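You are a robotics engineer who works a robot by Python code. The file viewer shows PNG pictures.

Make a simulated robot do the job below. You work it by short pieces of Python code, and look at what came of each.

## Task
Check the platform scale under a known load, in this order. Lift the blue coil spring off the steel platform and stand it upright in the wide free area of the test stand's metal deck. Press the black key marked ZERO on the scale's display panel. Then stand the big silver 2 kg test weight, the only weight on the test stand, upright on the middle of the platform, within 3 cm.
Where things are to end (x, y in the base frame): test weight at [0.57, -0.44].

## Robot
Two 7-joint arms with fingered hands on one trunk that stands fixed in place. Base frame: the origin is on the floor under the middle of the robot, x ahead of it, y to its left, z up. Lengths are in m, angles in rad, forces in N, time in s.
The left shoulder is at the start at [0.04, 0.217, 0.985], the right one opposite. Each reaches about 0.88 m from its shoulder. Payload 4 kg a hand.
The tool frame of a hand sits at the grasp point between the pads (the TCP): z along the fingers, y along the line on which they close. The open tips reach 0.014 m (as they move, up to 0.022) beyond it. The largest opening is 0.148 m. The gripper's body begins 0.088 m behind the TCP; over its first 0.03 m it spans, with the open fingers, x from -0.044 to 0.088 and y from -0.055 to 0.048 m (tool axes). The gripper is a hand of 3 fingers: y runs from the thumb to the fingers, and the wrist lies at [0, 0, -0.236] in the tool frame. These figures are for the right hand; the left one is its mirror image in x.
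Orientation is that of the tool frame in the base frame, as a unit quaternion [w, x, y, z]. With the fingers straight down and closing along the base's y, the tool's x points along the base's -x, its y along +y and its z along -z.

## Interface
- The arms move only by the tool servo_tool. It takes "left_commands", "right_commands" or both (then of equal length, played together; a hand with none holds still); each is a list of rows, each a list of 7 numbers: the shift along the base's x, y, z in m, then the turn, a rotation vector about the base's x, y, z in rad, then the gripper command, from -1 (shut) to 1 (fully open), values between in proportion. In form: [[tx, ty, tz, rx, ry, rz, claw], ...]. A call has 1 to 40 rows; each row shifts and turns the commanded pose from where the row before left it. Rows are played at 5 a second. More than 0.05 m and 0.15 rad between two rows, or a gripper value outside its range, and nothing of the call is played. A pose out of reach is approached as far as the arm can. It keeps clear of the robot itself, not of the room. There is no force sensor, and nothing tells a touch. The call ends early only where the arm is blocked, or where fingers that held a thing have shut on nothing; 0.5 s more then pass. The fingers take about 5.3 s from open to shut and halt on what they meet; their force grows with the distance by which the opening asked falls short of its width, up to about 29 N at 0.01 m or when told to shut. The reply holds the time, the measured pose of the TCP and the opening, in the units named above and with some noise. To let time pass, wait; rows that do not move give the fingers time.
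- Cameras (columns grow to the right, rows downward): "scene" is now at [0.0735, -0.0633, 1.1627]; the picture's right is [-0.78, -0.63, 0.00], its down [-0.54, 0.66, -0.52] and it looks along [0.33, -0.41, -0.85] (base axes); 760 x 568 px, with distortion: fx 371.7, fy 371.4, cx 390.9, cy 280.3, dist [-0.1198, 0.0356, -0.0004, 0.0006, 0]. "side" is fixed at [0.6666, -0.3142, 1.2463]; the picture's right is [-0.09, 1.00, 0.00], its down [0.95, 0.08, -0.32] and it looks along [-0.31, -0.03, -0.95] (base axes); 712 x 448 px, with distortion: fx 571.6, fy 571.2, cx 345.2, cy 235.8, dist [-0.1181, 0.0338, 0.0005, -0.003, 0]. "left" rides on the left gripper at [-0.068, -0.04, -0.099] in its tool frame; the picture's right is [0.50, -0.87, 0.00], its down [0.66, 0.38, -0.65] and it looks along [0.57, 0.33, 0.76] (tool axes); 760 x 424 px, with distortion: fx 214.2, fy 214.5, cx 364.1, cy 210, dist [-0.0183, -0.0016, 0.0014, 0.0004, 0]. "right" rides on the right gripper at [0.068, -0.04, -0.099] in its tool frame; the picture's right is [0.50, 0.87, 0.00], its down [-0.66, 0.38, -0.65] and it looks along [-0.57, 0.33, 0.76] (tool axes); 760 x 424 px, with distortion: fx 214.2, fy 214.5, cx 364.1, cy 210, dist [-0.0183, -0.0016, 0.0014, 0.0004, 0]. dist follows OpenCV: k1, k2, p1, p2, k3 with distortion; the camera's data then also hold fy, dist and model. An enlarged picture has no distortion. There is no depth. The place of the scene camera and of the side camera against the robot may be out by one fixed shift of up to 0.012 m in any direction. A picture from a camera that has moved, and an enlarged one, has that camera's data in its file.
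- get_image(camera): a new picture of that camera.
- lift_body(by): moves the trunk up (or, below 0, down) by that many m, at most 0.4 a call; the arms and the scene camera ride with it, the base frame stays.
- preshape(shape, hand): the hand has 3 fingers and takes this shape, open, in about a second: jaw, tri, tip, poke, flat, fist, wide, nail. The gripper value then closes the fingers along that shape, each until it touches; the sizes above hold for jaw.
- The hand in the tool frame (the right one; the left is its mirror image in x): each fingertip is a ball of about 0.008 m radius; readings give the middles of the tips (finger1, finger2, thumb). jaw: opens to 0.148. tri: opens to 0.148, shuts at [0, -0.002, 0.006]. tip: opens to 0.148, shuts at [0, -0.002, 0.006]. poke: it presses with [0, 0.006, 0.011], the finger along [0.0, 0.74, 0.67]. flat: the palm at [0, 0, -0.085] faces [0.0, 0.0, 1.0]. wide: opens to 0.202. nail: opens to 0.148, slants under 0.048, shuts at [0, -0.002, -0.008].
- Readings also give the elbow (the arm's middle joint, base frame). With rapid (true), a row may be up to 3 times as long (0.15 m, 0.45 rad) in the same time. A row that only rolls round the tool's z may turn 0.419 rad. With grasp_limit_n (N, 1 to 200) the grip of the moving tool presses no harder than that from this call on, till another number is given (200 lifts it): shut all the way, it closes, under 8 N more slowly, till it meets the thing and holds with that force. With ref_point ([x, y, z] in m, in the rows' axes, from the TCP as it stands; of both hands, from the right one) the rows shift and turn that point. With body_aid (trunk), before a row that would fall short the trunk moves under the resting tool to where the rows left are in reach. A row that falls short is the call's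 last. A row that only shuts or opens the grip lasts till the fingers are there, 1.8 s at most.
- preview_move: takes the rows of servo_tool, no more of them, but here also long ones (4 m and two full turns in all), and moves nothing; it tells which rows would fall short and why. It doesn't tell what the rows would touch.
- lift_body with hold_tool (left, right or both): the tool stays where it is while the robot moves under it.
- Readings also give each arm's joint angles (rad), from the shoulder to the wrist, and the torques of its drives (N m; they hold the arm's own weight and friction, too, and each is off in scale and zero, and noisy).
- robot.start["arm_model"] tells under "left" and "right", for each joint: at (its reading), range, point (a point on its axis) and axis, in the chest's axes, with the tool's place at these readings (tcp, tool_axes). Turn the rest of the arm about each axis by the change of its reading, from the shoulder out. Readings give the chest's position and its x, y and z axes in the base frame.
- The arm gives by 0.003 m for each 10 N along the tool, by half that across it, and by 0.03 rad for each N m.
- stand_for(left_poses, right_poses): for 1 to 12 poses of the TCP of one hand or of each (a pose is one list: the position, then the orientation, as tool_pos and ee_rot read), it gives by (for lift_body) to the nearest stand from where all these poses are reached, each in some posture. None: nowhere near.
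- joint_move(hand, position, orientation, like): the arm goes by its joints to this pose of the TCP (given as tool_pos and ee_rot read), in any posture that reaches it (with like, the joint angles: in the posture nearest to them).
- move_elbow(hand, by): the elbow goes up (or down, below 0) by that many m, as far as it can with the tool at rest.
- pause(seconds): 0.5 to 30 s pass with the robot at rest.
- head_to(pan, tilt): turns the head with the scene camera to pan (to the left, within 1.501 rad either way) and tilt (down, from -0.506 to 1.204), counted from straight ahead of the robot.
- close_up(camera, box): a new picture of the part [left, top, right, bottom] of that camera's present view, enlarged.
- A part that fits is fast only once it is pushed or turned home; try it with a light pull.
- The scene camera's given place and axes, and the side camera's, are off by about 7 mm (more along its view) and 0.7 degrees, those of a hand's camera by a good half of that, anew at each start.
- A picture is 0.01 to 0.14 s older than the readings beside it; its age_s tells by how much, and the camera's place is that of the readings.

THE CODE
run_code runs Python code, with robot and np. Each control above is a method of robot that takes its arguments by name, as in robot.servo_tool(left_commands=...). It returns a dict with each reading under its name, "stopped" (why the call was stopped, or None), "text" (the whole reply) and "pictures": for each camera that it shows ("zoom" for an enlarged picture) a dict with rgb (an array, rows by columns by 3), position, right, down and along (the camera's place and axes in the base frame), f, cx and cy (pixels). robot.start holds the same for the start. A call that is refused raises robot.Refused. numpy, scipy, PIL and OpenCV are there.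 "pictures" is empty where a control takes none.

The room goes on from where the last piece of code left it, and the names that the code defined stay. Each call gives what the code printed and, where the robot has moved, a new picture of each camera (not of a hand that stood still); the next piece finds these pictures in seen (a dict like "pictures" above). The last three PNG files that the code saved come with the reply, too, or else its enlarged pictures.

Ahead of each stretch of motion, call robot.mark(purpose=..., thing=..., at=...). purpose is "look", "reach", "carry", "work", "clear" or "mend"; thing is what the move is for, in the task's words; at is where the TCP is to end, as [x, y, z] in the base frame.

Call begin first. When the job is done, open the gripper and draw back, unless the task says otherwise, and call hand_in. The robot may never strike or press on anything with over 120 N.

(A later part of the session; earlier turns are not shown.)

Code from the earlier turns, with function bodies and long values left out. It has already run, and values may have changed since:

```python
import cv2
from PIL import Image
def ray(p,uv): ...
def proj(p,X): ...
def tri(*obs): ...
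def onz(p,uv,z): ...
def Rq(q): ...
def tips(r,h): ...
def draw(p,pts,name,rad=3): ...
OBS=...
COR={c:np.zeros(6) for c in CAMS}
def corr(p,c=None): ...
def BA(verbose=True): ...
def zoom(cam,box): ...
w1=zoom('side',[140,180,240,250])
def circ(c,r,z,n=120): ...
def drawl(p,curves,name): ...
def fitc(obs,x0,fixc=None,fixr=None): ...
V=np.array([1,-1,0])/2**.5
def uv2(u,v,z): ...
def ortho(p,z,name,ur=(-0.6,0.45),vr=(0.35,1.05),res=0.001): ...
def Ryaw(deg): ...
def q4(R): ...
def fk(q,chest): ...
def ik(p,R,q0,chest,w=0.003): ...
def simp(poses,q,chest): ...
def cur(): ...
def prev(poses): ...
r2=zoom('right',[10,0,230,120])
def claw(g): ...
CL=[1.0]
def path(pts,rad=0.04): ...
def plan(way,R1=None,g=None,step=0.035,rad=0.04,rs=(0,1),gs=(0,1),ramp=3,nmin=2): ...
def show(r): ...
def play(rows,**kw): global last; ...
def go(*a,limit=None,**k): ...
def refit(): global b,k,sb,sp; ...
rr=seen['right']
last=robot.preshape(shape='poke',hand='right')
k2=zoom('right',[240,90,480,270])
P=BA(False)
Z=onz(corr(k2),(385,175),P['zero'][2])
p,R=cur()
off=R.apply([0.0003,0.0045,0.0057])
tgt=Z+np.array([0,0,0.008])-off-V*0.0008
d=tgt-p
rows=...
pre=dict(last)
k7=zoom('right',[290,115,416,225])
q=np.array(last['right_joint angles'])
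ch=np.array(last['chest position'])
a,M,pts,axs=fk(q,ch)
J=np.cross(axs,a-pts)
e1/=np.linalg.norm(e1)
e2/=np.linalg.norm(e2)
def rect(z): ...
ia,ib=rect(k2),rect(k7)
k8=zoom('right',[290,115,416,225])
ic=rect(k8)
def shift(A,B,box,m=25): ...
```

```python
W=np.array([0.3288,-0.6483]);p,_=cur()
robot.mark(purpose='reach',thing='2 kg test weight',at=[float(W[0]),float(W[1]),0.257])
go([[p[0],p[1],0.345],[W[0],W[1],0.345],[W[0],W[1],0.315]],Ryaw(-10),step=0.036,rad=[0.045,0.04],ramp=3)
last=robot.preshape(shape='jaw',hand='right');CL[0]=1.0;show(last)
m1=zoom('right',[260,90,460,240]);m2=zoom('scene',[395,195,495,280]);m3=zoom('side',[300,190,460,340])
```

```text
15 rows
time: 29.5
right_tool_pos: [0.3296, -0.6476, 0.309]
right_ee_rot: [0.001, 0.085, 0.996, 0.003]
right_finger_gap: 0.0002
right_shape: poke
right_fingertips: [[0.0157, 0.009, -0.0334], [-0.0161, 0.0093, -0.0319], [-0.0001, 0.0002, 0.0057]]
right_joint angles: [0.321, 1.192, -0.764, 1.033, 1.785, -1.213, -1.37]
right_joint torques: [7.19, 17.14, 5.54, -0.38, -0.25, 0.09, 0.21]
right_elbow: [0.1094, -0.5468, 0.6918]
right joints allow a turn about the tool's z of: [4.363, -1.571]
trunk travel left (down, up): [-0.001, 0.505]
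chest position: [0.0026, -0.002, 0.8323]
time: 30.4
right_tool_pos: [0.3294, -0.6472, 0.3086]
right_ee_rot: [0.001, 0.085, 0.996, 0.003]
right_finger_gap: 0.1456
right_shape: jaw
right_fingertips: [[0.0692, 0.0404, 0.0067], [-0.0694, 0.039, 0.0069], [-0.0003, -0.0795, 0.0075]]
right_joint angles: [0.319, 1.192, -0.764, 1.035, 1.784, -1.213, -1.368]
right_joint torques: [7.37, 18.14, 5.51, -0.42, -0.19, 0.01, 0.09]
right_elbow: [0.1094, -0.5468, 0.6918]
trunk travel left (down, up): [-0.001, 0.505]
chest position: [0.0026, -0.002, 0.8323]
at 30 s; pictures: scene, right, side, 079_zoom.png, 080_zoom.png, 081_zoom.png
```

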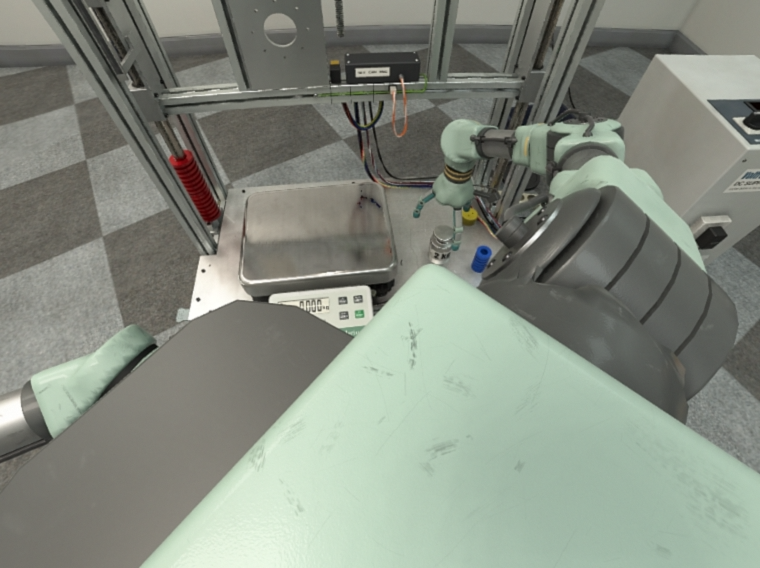

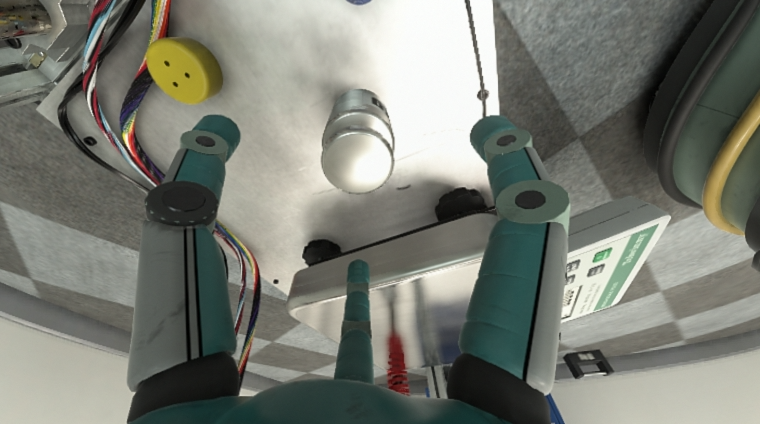

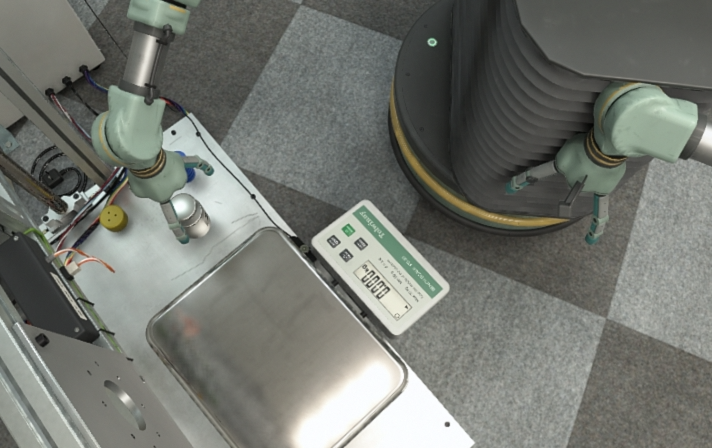

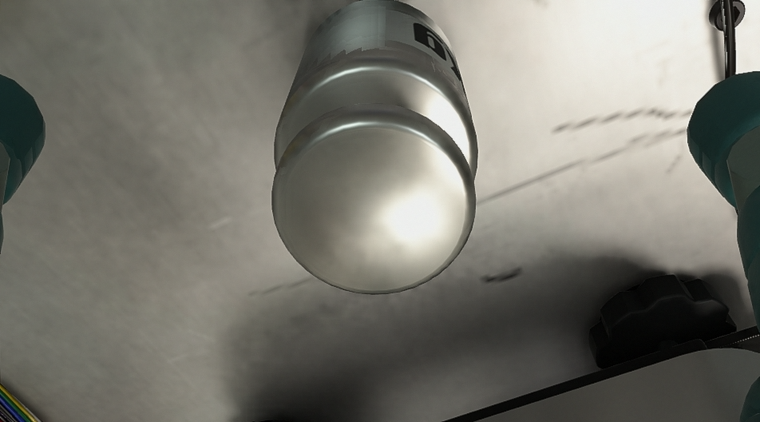

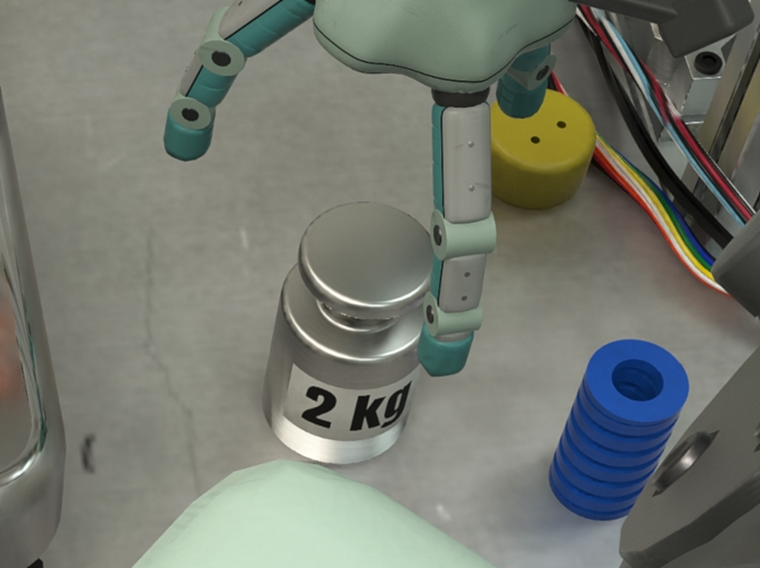

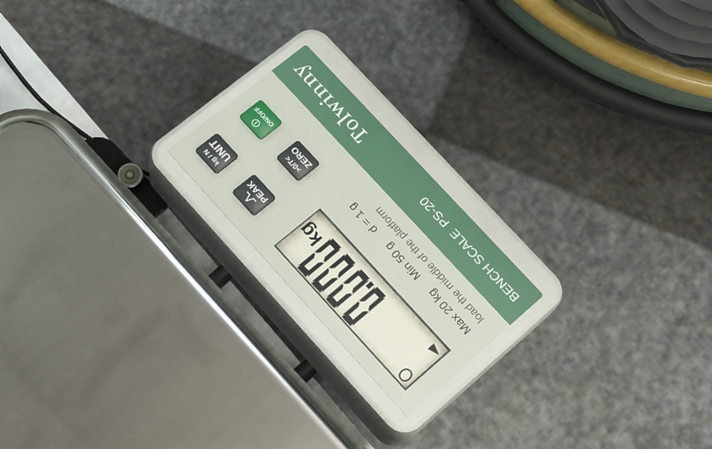

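```python
k=fitc([(m1,[(272,205),(475,205),(375,294),(300,264),(448,264)]),(w1,[(216,175),(240,118),(305,87),(360,97),(232,225)]),(r2,[(132,145),(170,215),(240,275)]),(m2,[(368,202),(299,255),(320,218)])],[.328,-.649,.266,.026]);print('knob',k)
c=k[0][:2]
def crop(p,box,s):
    q=dict(p);x0,y0,x1,y1=box;q['rgb']=cv2.resize(p['rgb'][y0:y1,x0:x1],None,fx=s,fy=s,interpolation=cv2.INTER_CUBIC)
    q['f']=p['f']*s;q['fy']=p.get('fy',p['f'])*s;q['cx']=(p['cx']-x0+.5)*s-.5;q['cy']=(p['cy']-y0+.5)*s-.5;return q
cc=[circ(c,0.0265,0.2655),circ(c,0.0265,0.259),circ(c,0.030,0.239),circ(c,0.014,0.25),circ(c,0.030,0.166)]
drawl(crop(rr,[380,190,480,345],4),cc,'a.png');drawl(m1,cc,'b.png');drawl(m2,cc,'c.png')
```

```text
knob (array([ 0.3283, -0.6467,  0.2665,  0.0266]), np.float64(0.0015))
at 30 s; pictures: a.png, b.png, c.png
```

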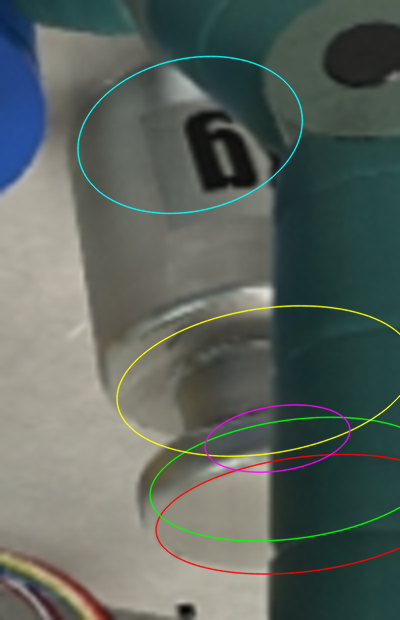

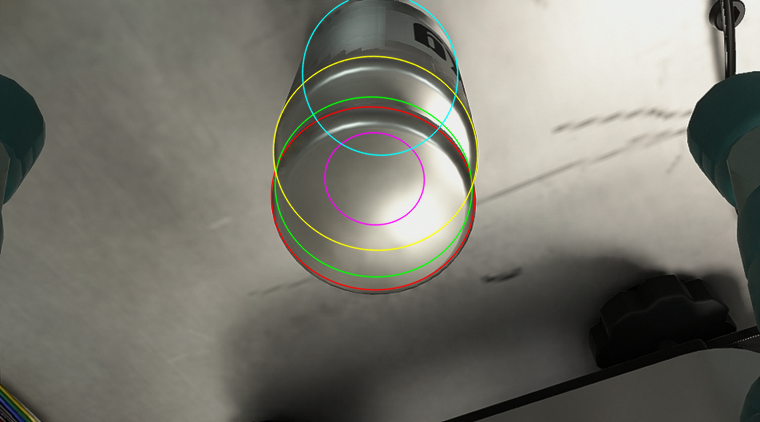

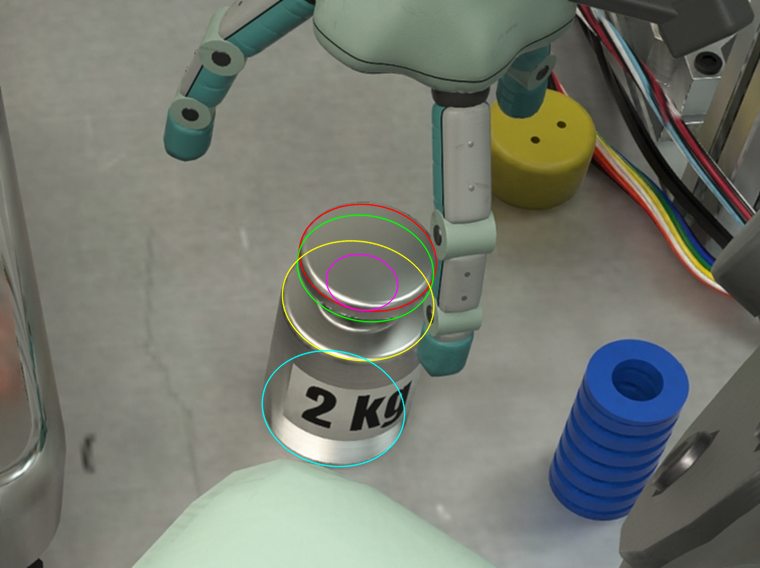

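```python
robot.mark(purpose='reach',thing='2 kg test weight',at=[0.329,-0.647,0.2568])
go([[0.329,-0.6472,0.2568]],Ryaw(-10),g=0.082,step=0.009,ramp=2,limit=200)
m4=zoom('right',[220,110,500,300]);m5=zoom('scene',[395,195,495,280])
```

```text
8 rows
time: 32.7
right_tool_pos: [0.329, -0.6463, 0.2582]
right_ee_rot: [0.001, 0.085, 0.996, 0.003]
right_finger_gap: 0.0787
right_shape: jaw
right_fingertips: [[0.0414, 0.0234, 0.0057], [-0.0408, 0.0224, 0.0053], [0.0004, -0.0477, 0.0067]]
right_joint angles: [0.354, 1.045, -0.752, 0.803, 1.74, -1.162, -1.524]
right_joint torques: [7.74, 16.33, 4.62, -0.25, -0.24, 0.05, 0.16]
right_elbow: [0.1298, -0.5236, 0.6512]
right joints allow a turn about the tool's z of: [4.538, -1.396]
trunk travel left (down, up): [-0.001, 0.505]
chest position: [0.0027, -0.0019, 0.8323]
at 33 s; pictures: scene, right, side, 085_zoom.png, 086_zoom.png
```

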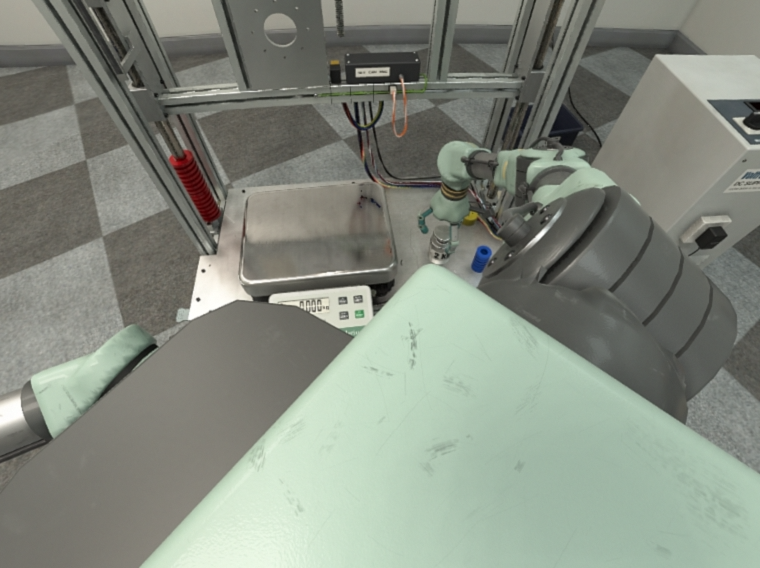

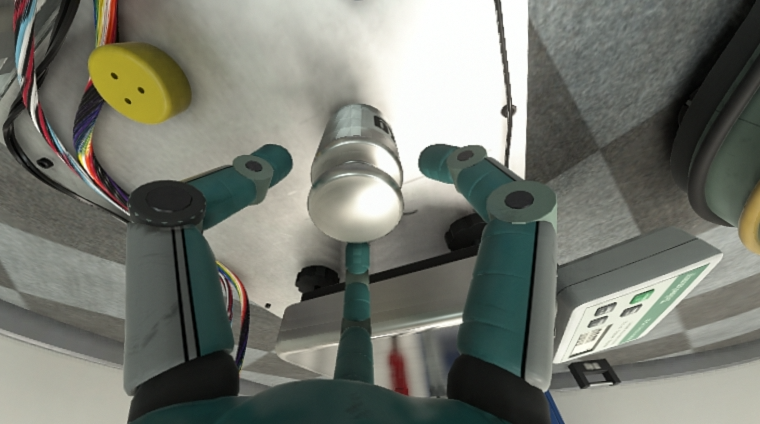

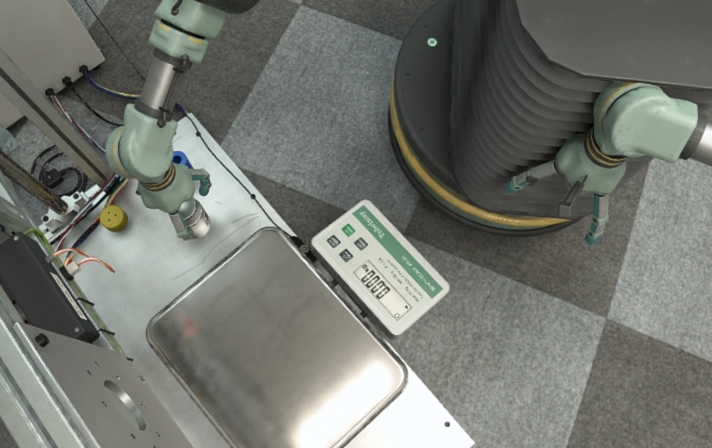

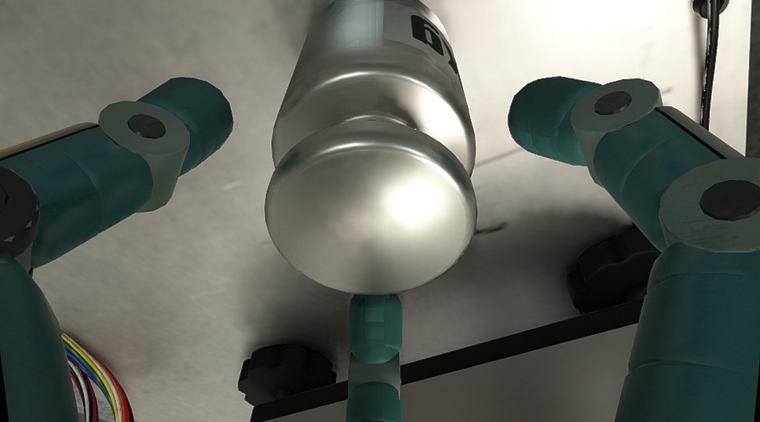

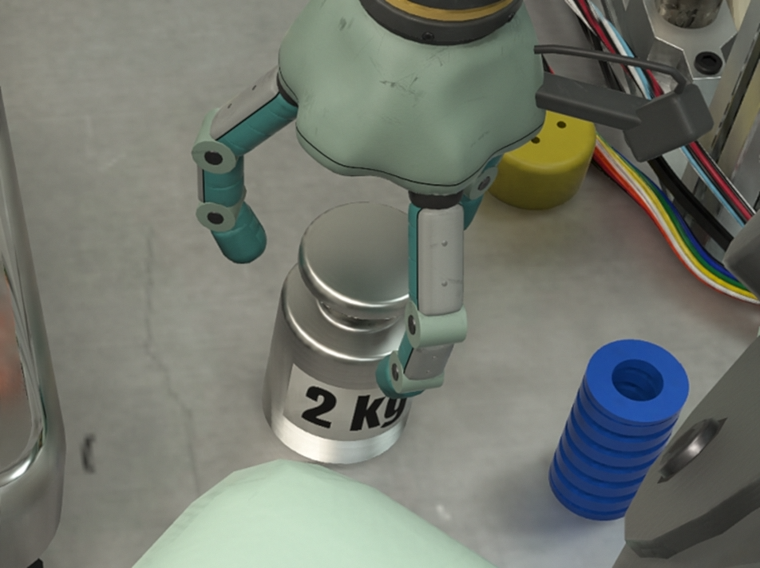

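```python
play([[0,-0.0005,-0.002,0,0,0,claw(0.072)],[0,0,0,0,0,0,-1.0]])
m6=zoom('right',[220,110,500,300]);m7=zoom('scene',[395,195,495,280]);m8=zoom('side',[130,165,250,250])
```

```text
time: 35.4
right_tool_pos: [0.3291, -0.6465, 0.2513]
right_ee_rot: [-0.002, 0.089, 0.996, 0.002]
right_finger_gap: 0.0397
right_shape: jaw
right_fingertips: [[0.0182, 0.0104, 0.0028], [-0.0197, 0.0116, 0.0028], [0.0, -0.0224, 0.0038]]
right_joint angles: [0.36, 1.031, -0.754, 0.778, 1.733, -1.159, -1.529]
right_joint torques: [12.72, 23.08, 6.45, 0.08, -0.44, 0.25, 0.16]
right_elbow: [0.1339, -0.5224, 0.6465]
right joints allow a turn about the tool's z of: [4.538, -1.396]
trunk travel left (down, up): [-0.001, 0.505]
chest position: [0.0024, -0.0033, 0.8318]
at 35 s; pictures: scene, right, side, 089_zoom.png, 090_zoom.png, 091_zoom.png
```

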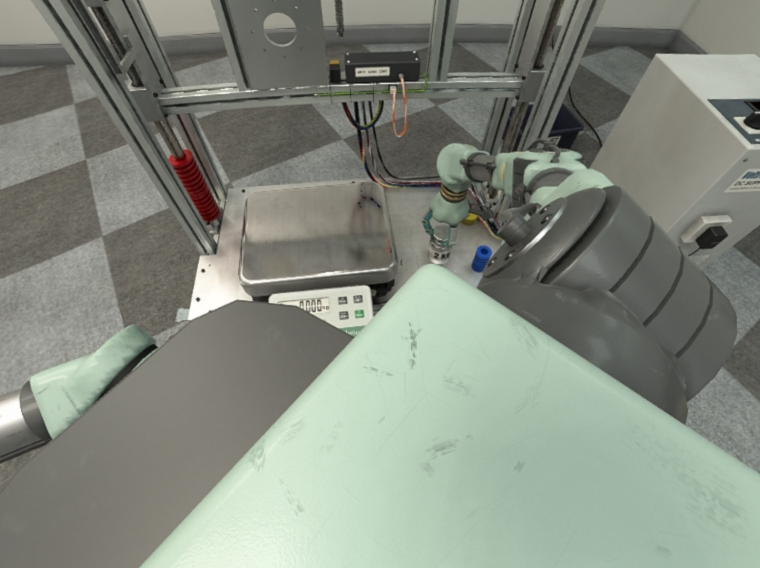

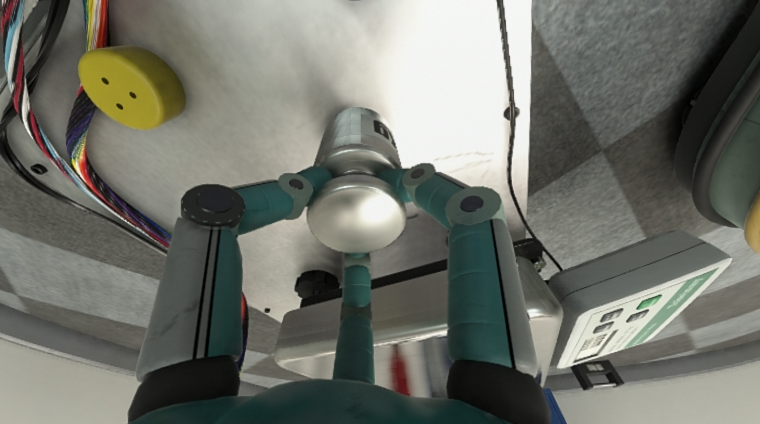

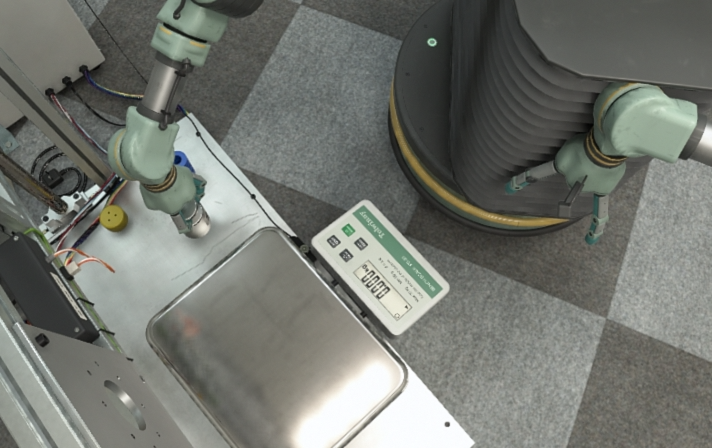

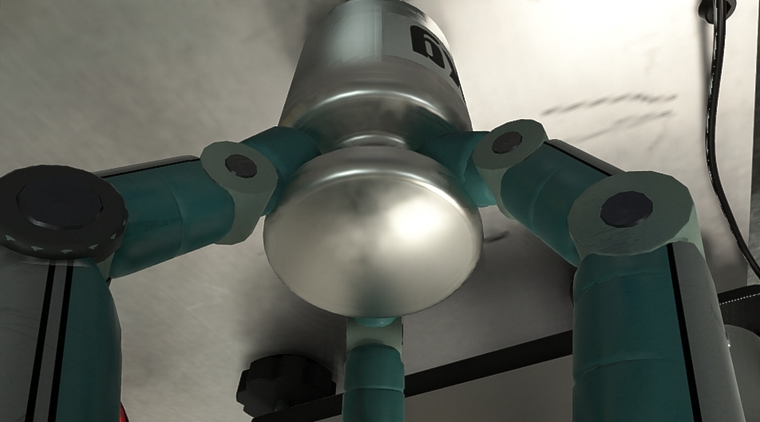

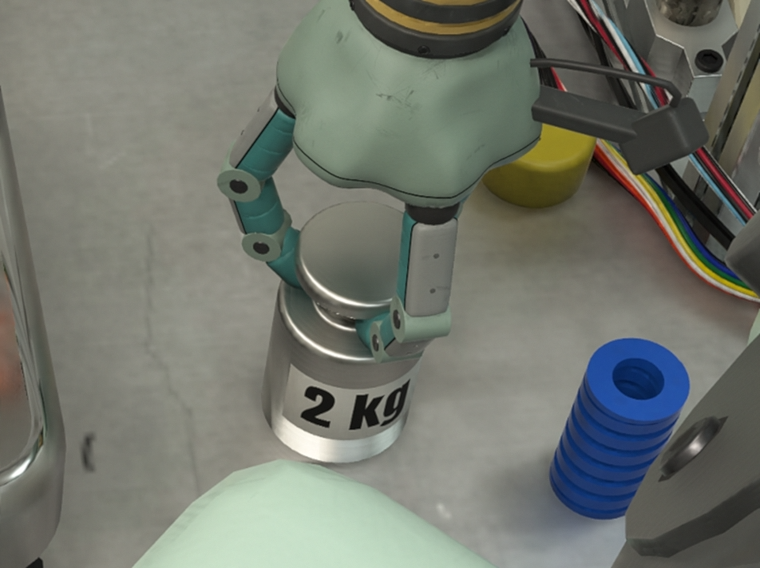

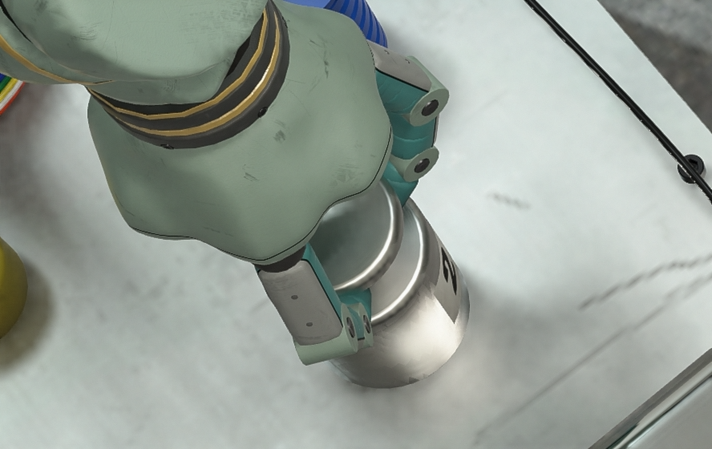

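```python
gp_w=dict(last);TG=np.array([0.573,-0.442])
robot.mark(purpose='carry',thing='2 kg test weight',at=[0.573,-0.442,0.367])
play([[0,0,z,0,0,0,-1.0] for z in (0.004,0.008,0.009,0.005)])
n1=zoom('right',[220,110,500,300]);n2=zoom('scene',[395,185,495,275])
```

```text
time: 37.5
right_tool_pos: [0.3288, -0.6476, 0.2799]
right_ee_rot: [-0.002, 0.089, 0.996, -0.001]
right_finger_gap: 0.0393
right_shape: jaw
right_fingertips: [[0.0182, 0.0104, 0.0028], [-0.0197, 0.0116, 0.0028], [0.0, -0.0224, 0.0038]]
right_joint angles: [0.328, 1.122, -0.756, 0.941, 1.744, -1.19, -1.412]
right_joint torques: [13.31, 26.21, 8.83, 0.31, -0.17, 0.08, 0.18]
right_elbow: [0.1178, -0.5346, 0.6699]
right joints allow a turn about the tool's z of: [4.363, -1.571]
trunk travel left (down, up): [-0.001, 0.505]
chest position: [0.0043, -0.0036, 0.832]
at 38 s; pictures: scene, right, side, 094_zoom.png, 095_zoom.png
```

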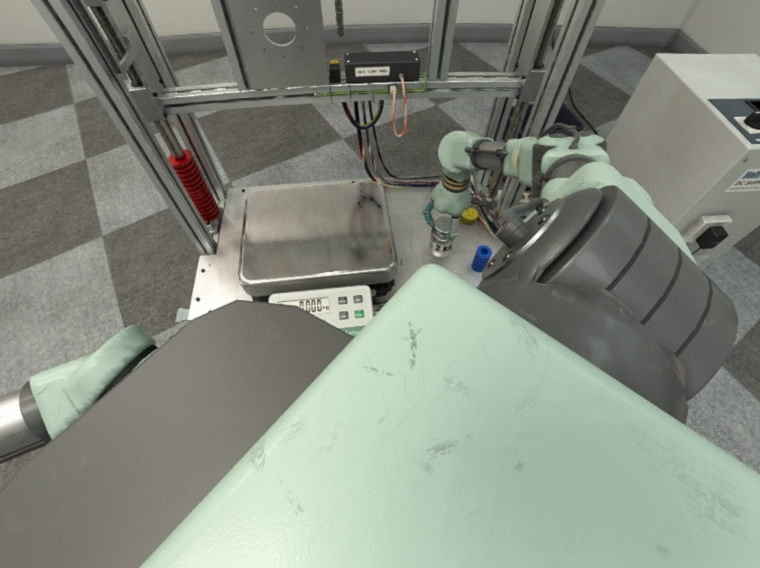

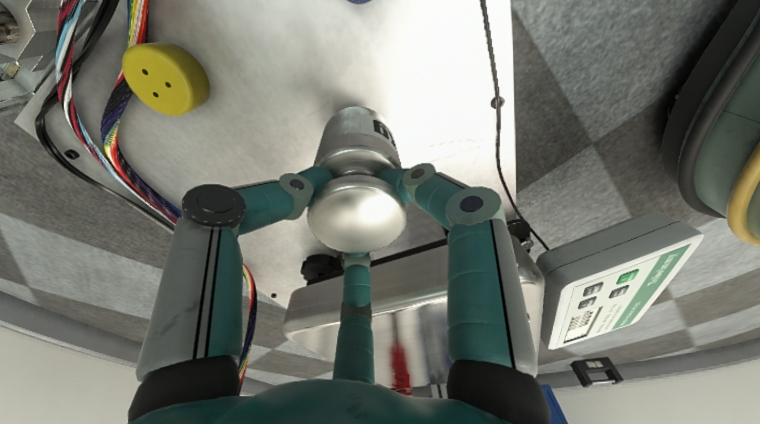

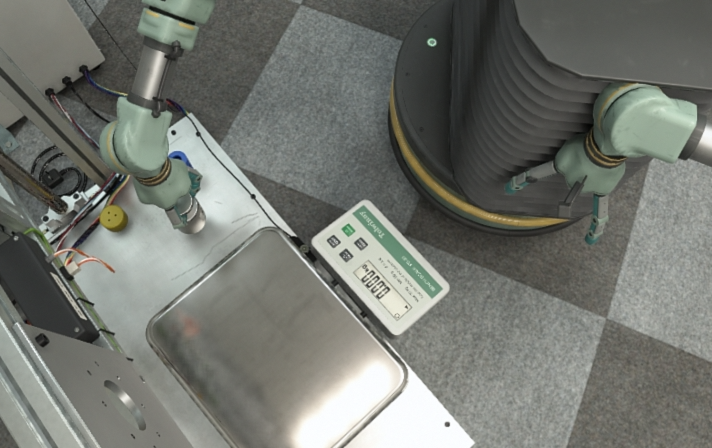

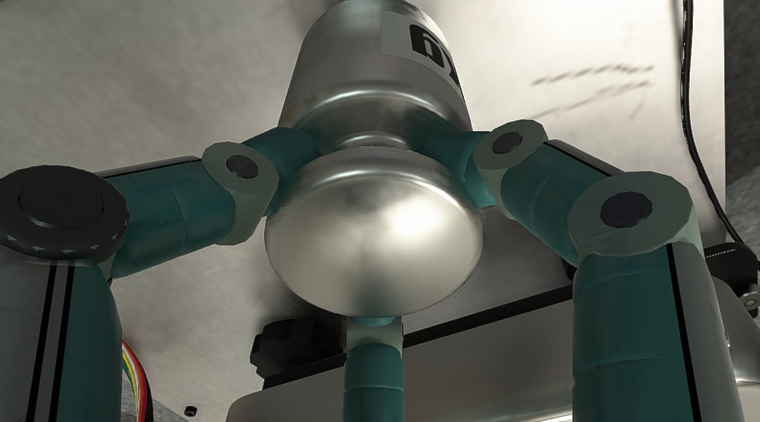

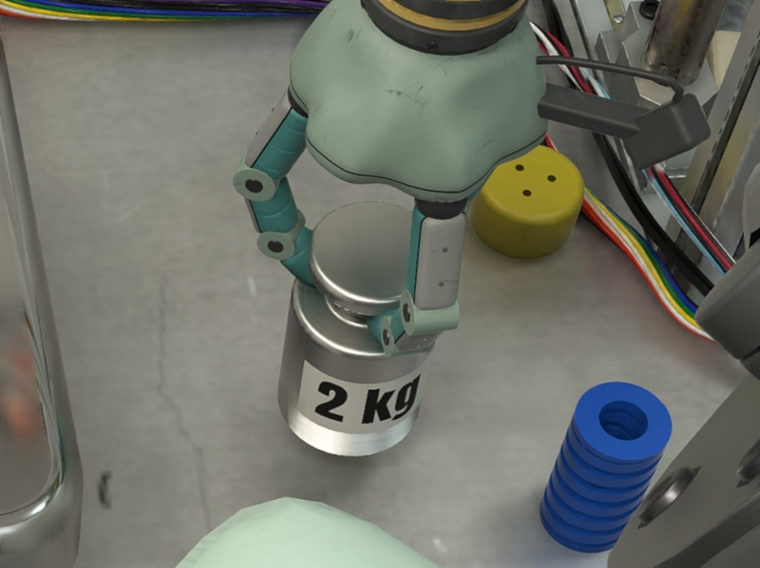

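```python
p,_=cur()
go([[p[0],p[1],0.415],[TG[0],TG[1],0.415],[TG[0],TG[1],0.381]],Ryaw(10),step=0.024,rad=[0.05,0.03],rs=(0.15,0.9),ramp=4)
n3=zoom('right',[220,110,500,300]);n4=zoom('scene',[230,150,420,330])
```

```text
24 rows
time: 43.6
right_tool_pos: [0.5745, -0.4407, 0.3834]
right_ee_rot: [0.001, -0.09, 0.996, -0.001]
right_finger_gap: 0.0388
right_shape: jaw
right_fingertips: [[0.0182, 0.0104, 0.0028], [-0.0197, 0.0116, 0.0028], [0.0, -0.0224, 0.0038]]
right_joint angles: [0.932, 0.668, -0.841, 0.867, 1.553, -1.756, -1.162]
right_joint torques: [27.54, 10.64, 8.46, 4.75, -0.1, 0.03, 0.08]
right_elbow: [0.2932, -0.4249, 0.6695]
right joints allow a turn about the tool's z of: [4.189, -1.745]
trunk travel left (down, up): [-0.001, 0.505]
chest position: [0.0058, -0.0031, 0.832]
at 44 s; pictures: scene, right, side, 099_zoom.png, 100_zoom.png
```

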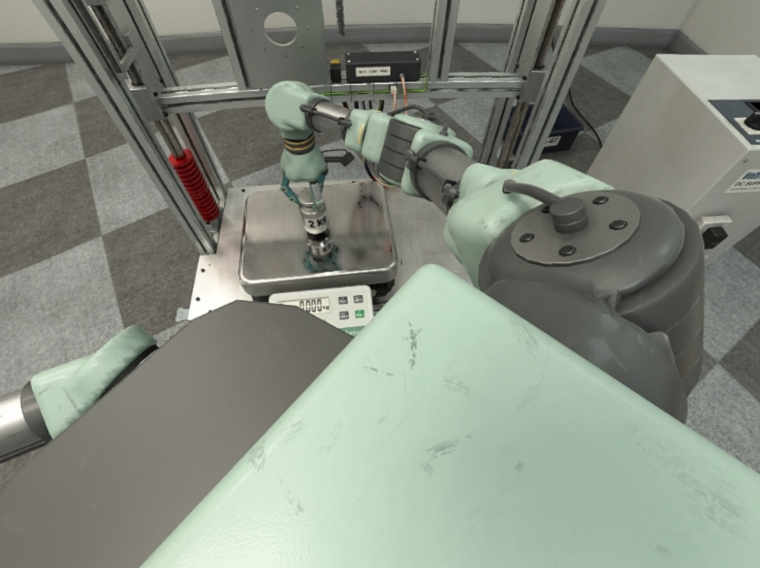

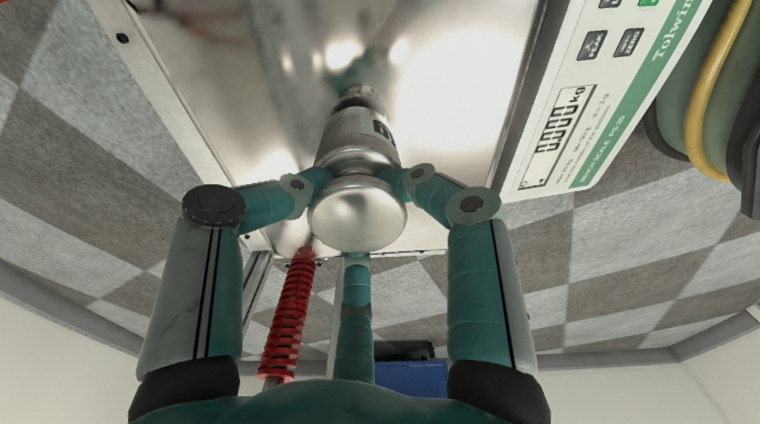

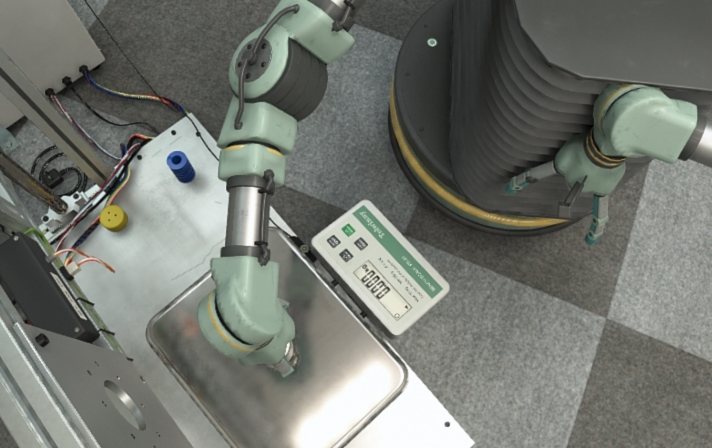

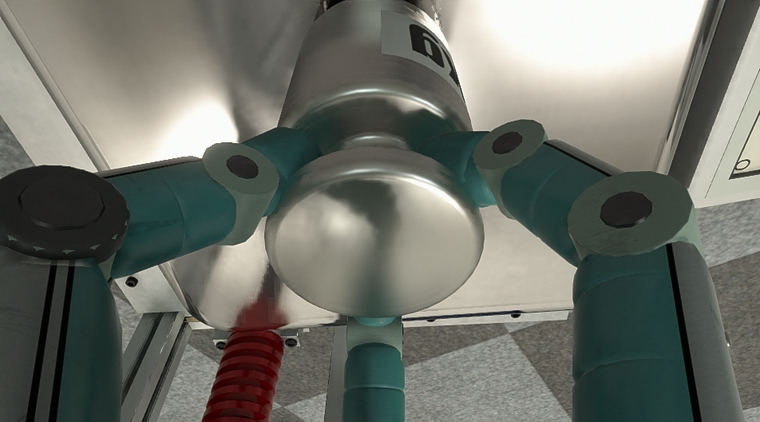

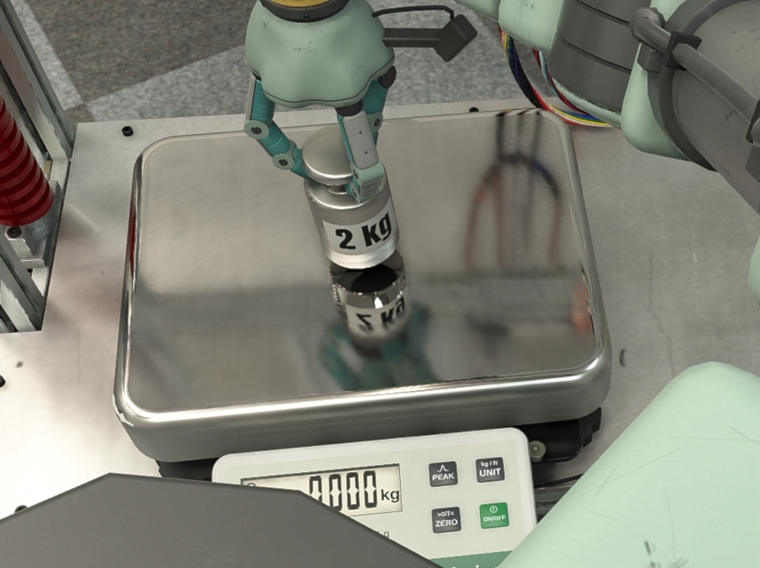

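```python
play([[0,y,z,0,0,0,-1.0] for y,z in ((-0.0005,-0.004),(-0.0005,-0.006),(0,-0.004),(0,-0.0025),(0,-0.002),(0,-0.0015))])
n5=zoom('scene',[230,150,420,330])
```

```text
time: 45.0
right_tool_pos: [0.5736, -0.4427, 0.3675]
right_ee_rot: [0.001, -0.09, 0.996, 0.001]
right_finger_gap: 0.039
right_shape: jaw
right_fingertips: [[0.0182, 0.0104, 0.0028], [-0.0197, 0.0116, 0.0028], [0.0, -0.0224, 0.0038]]
right_joint angles: [0.925, 0.642, -0.838, 0.796, 1.52, -1.695, -1.23]
right_joint torques: [24.78, 7.95, 6.89, 3.99, -0.17, 0.02, 0.04]
right_elbow: [0.295, -0.4192, 0.6645]
right joints allow a turn about the tool's z of: [4.189, -1.745]
trunk travel left (down, up): [-0.001, 0.505]
chest position: [0.0053, -0.0027, 0.8321]
at 45 s; pictures: scene, right, side, 103_zoom.png
```

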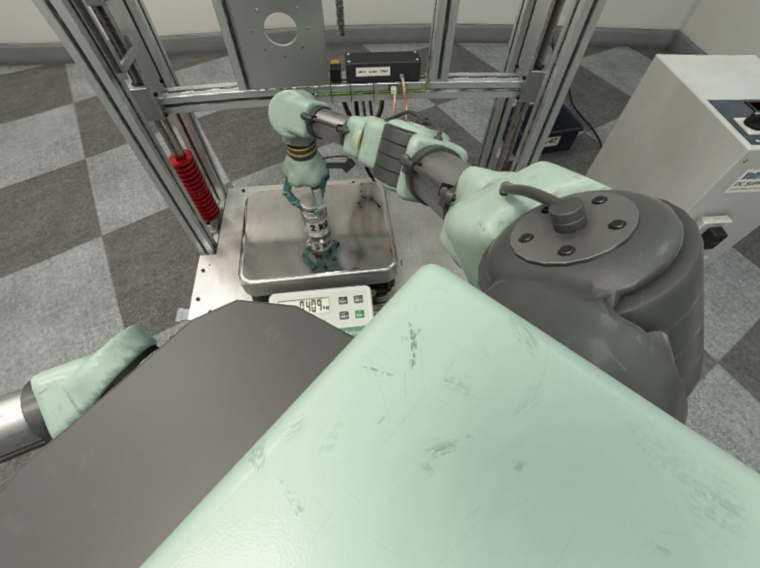

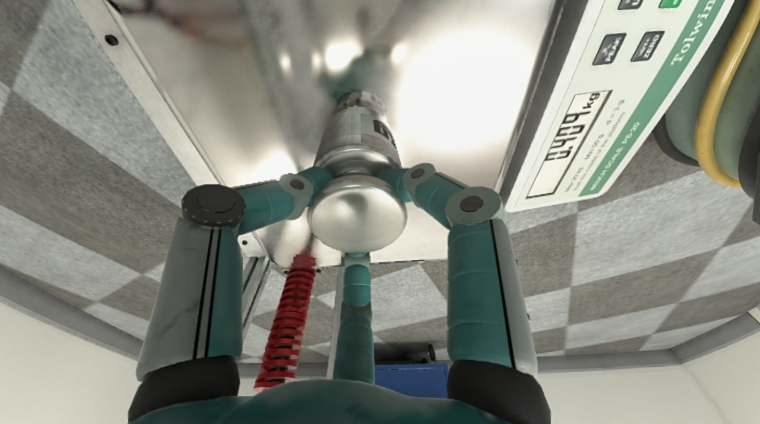

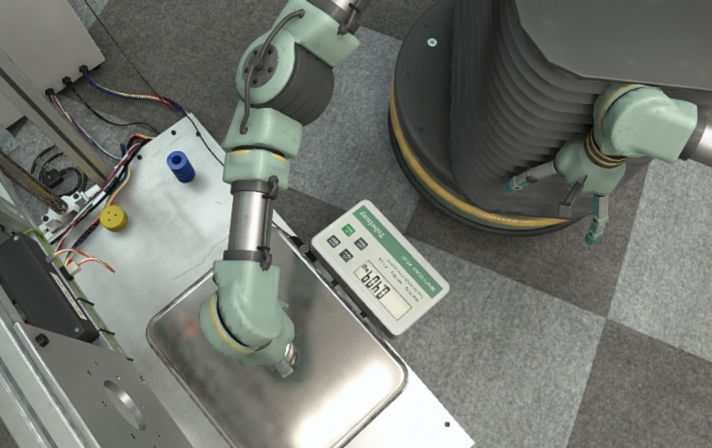

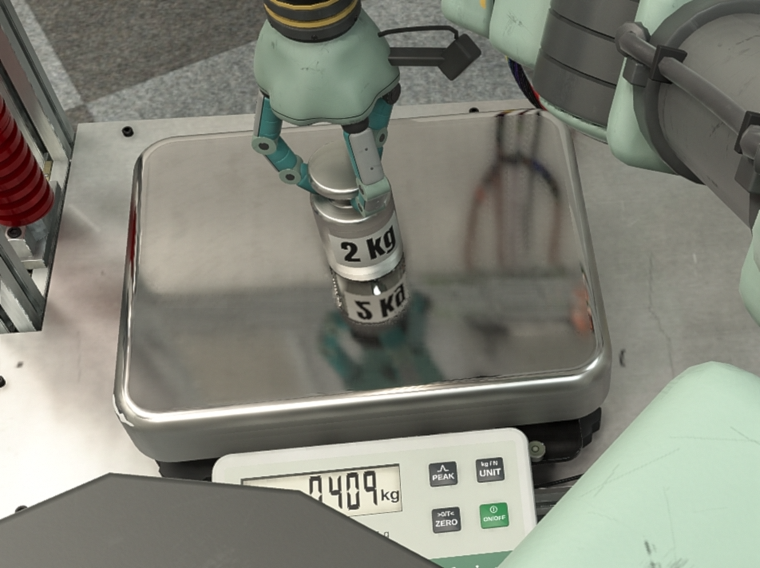

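```python
robot.mark(purpose='clear',thing='2 kg test weight',at=[0.40,-0.40,0.47])
play([[0,0,0,0,0,0,claw(0.09)]])
```

```text
time: 47.4
right_tool_pos: [0.5728, -0.4433, 0.3628]
right_ee_rot: [0.002, -0.09, 0.996, -0.001]
right_finger_gap: 0.0892
right_shape: jaw
right_fingertips: [[0.0458, 0.0269, 0.006], [-0.0455, 0.0254, 0.0063], [-0.0004, -0.0527, 0.0067]]
right_joint angles: [0.923, 0.634, -0.84, 0.773, 1.51, -1.679, -1.246]
right_joint torques: [17.94, 6.83, 4.37, 2.27, -0.29, 0.15, 0.03]
right_elbow: [0.2981, -0.4152, 0.6654]
right joints allow a turn about the tool's z of: [4.189, -1.745]
trunk travel left (down, up): [-0.001, 0.505]
chest position: [0.0032, -0.0007, 0.8314]
at 47 s; pictures: scene, right, side
```

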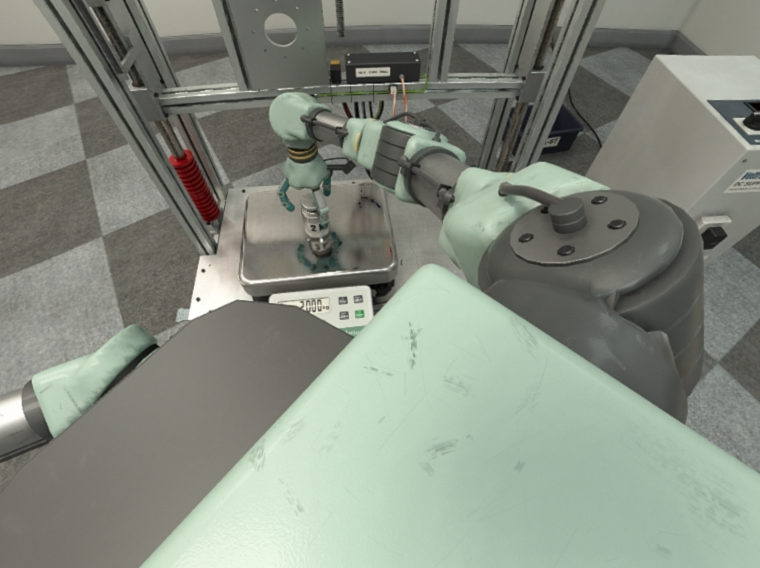

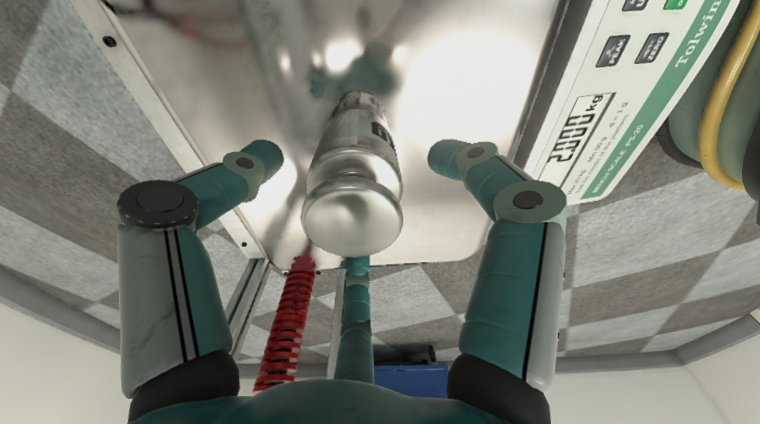

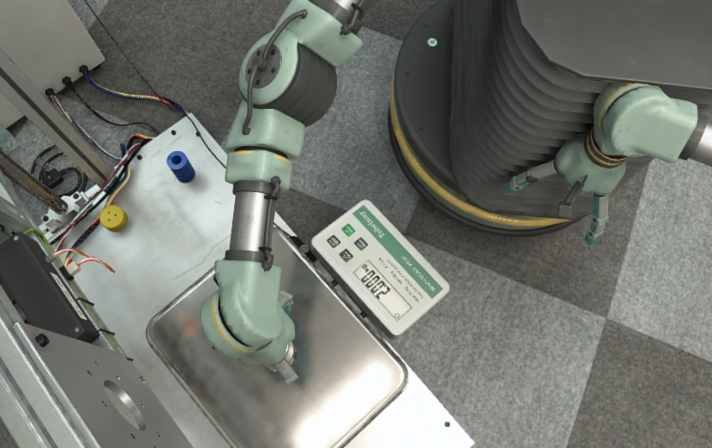

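```python
p,_=cur()
robot.mark(purpose='clear',thing='2 kg test weight',at=[0.36,-0.38,0.47])
go([[p[0],p[1],0.455],[0.36,-0.38,0.47]],Ryaw(0),g=0.148,step=0.03,rad=0.04,rs=(0.25,1),ramp=3)
f1=zoom('side',[140,200,470,448]);f2=zoom('scene',[220,160,520,345]);f3=zoom('side',[100,110,260,250])
```

```text
14 rows
time: 51.3
right_tool_pos: [0.3604, -0.3794, 0.4706]
right_ee_rot: [-0.001, -0.001, 1.0, 0.001]
right_finger_gap: 0.1472
right_shape: jaw
right_fingertips: [[0.0706, 0.0418, 0.0063], [-0.071, 0.0413, 0.006], [-0.0001, -0.0825, 0.005]]
right_joint angles: [0.667, 1.237, -0.911, 2.107, 1.817, -1.841, -0.208]
right_joint torques: [9.0, 10.42, 6.85, 1.19, -0.22, 0.05, 0.07]
right_elbow: [0.1421, -0.5524, 0.7347]
right joints allow a turn about the tool's z of: [3.142, -2.793]
trunk travel left (down, up): [-0.001, 0.505]
chest position: [0.0032, -0.0017, 0.8315]
at 51 s; pictures: scene, right, side, 109_zoom.png, 110_zoom.png, 111_zoom.png
```

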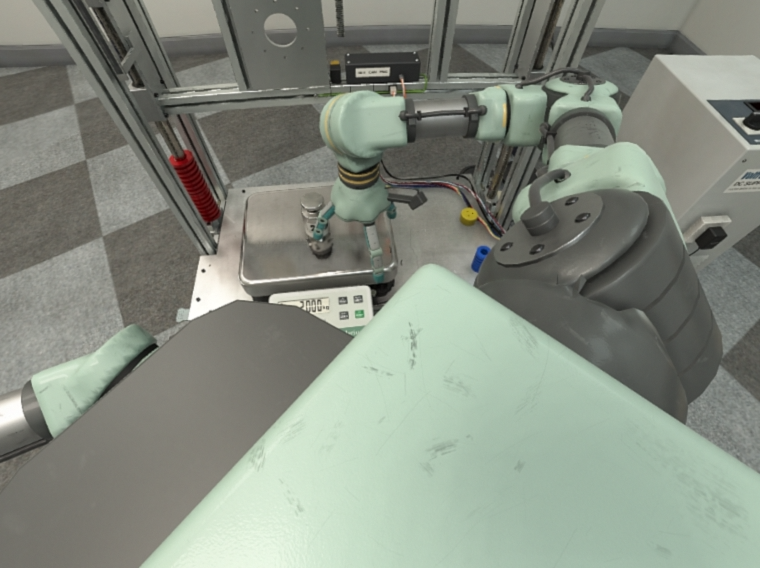

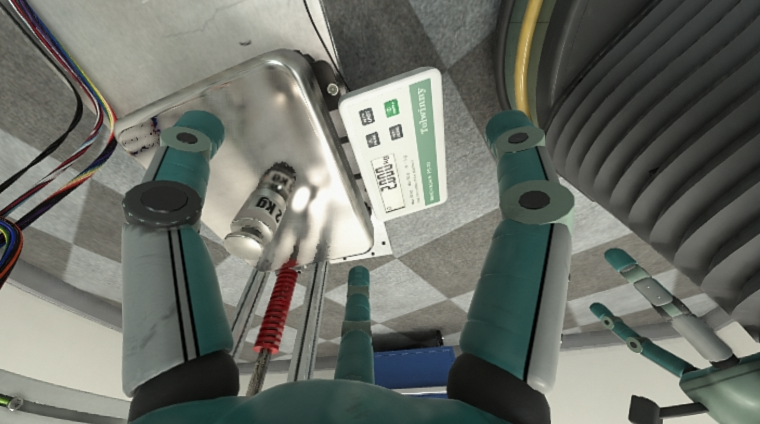

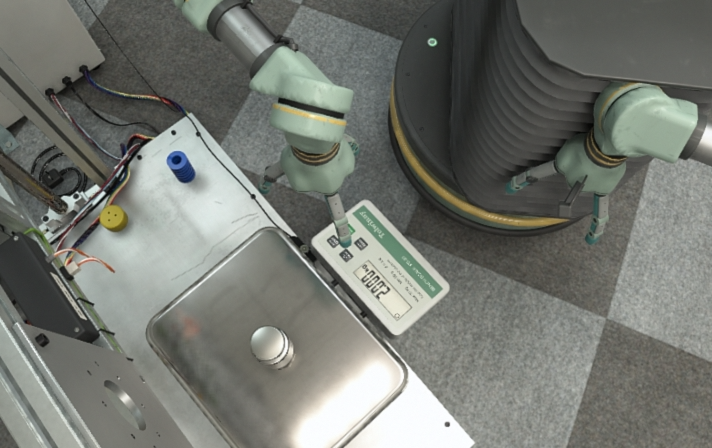

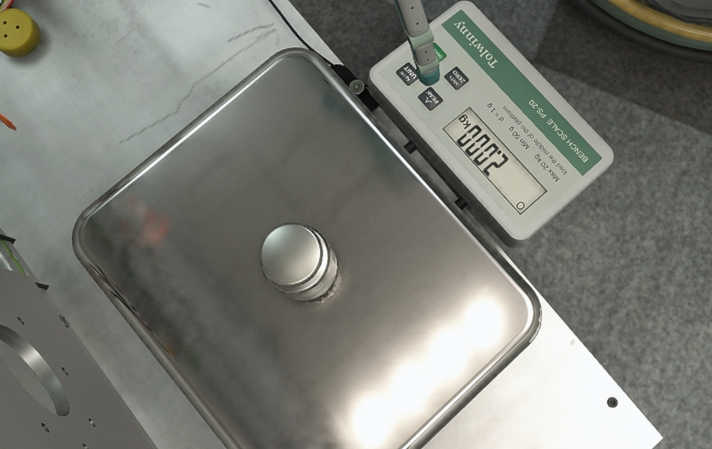

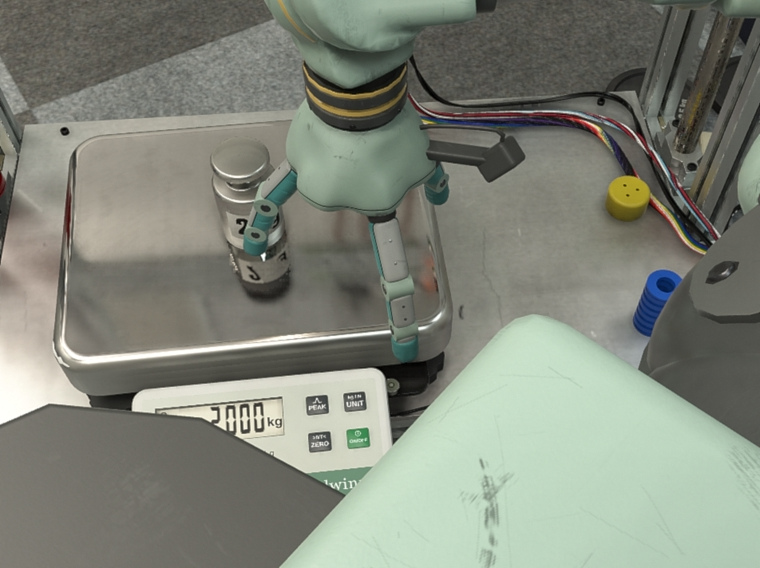

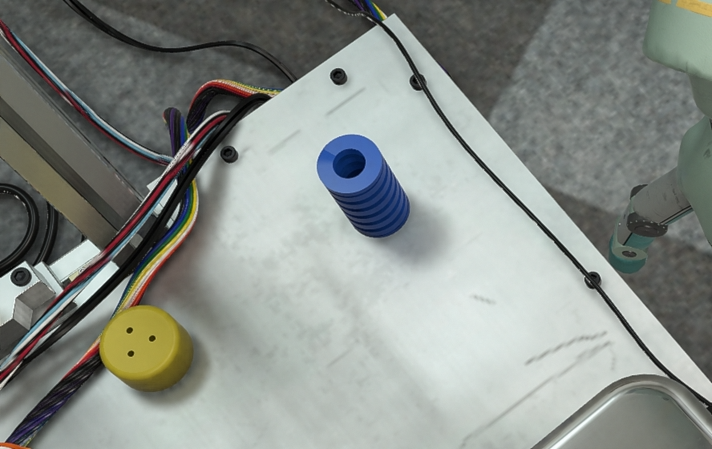

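```python
X,e=tri((corr(f1),(291,254)),(corr(f2),(239,158)));print(X,e,'to target',np.hypot(X[0]-.57,X[1]+.44),'to measured middle',np.linalg.norm((X-uv2(0.094,0.724,0))[:2]))
print('spring',onz(corr(f3),(349,163),0.236))
```

```text
[ 0.5735 -0.4433  0.3811] [0.0001, 0.0001] to target 0.004810405388322337 to measured middle 0.005374150430618686
spring [ 0.2225 -0.6858  0.236 ]
at 51 s; pictures: none, as the robot has not moved
```

Request:
hand_in()

```text
Handed in.
```

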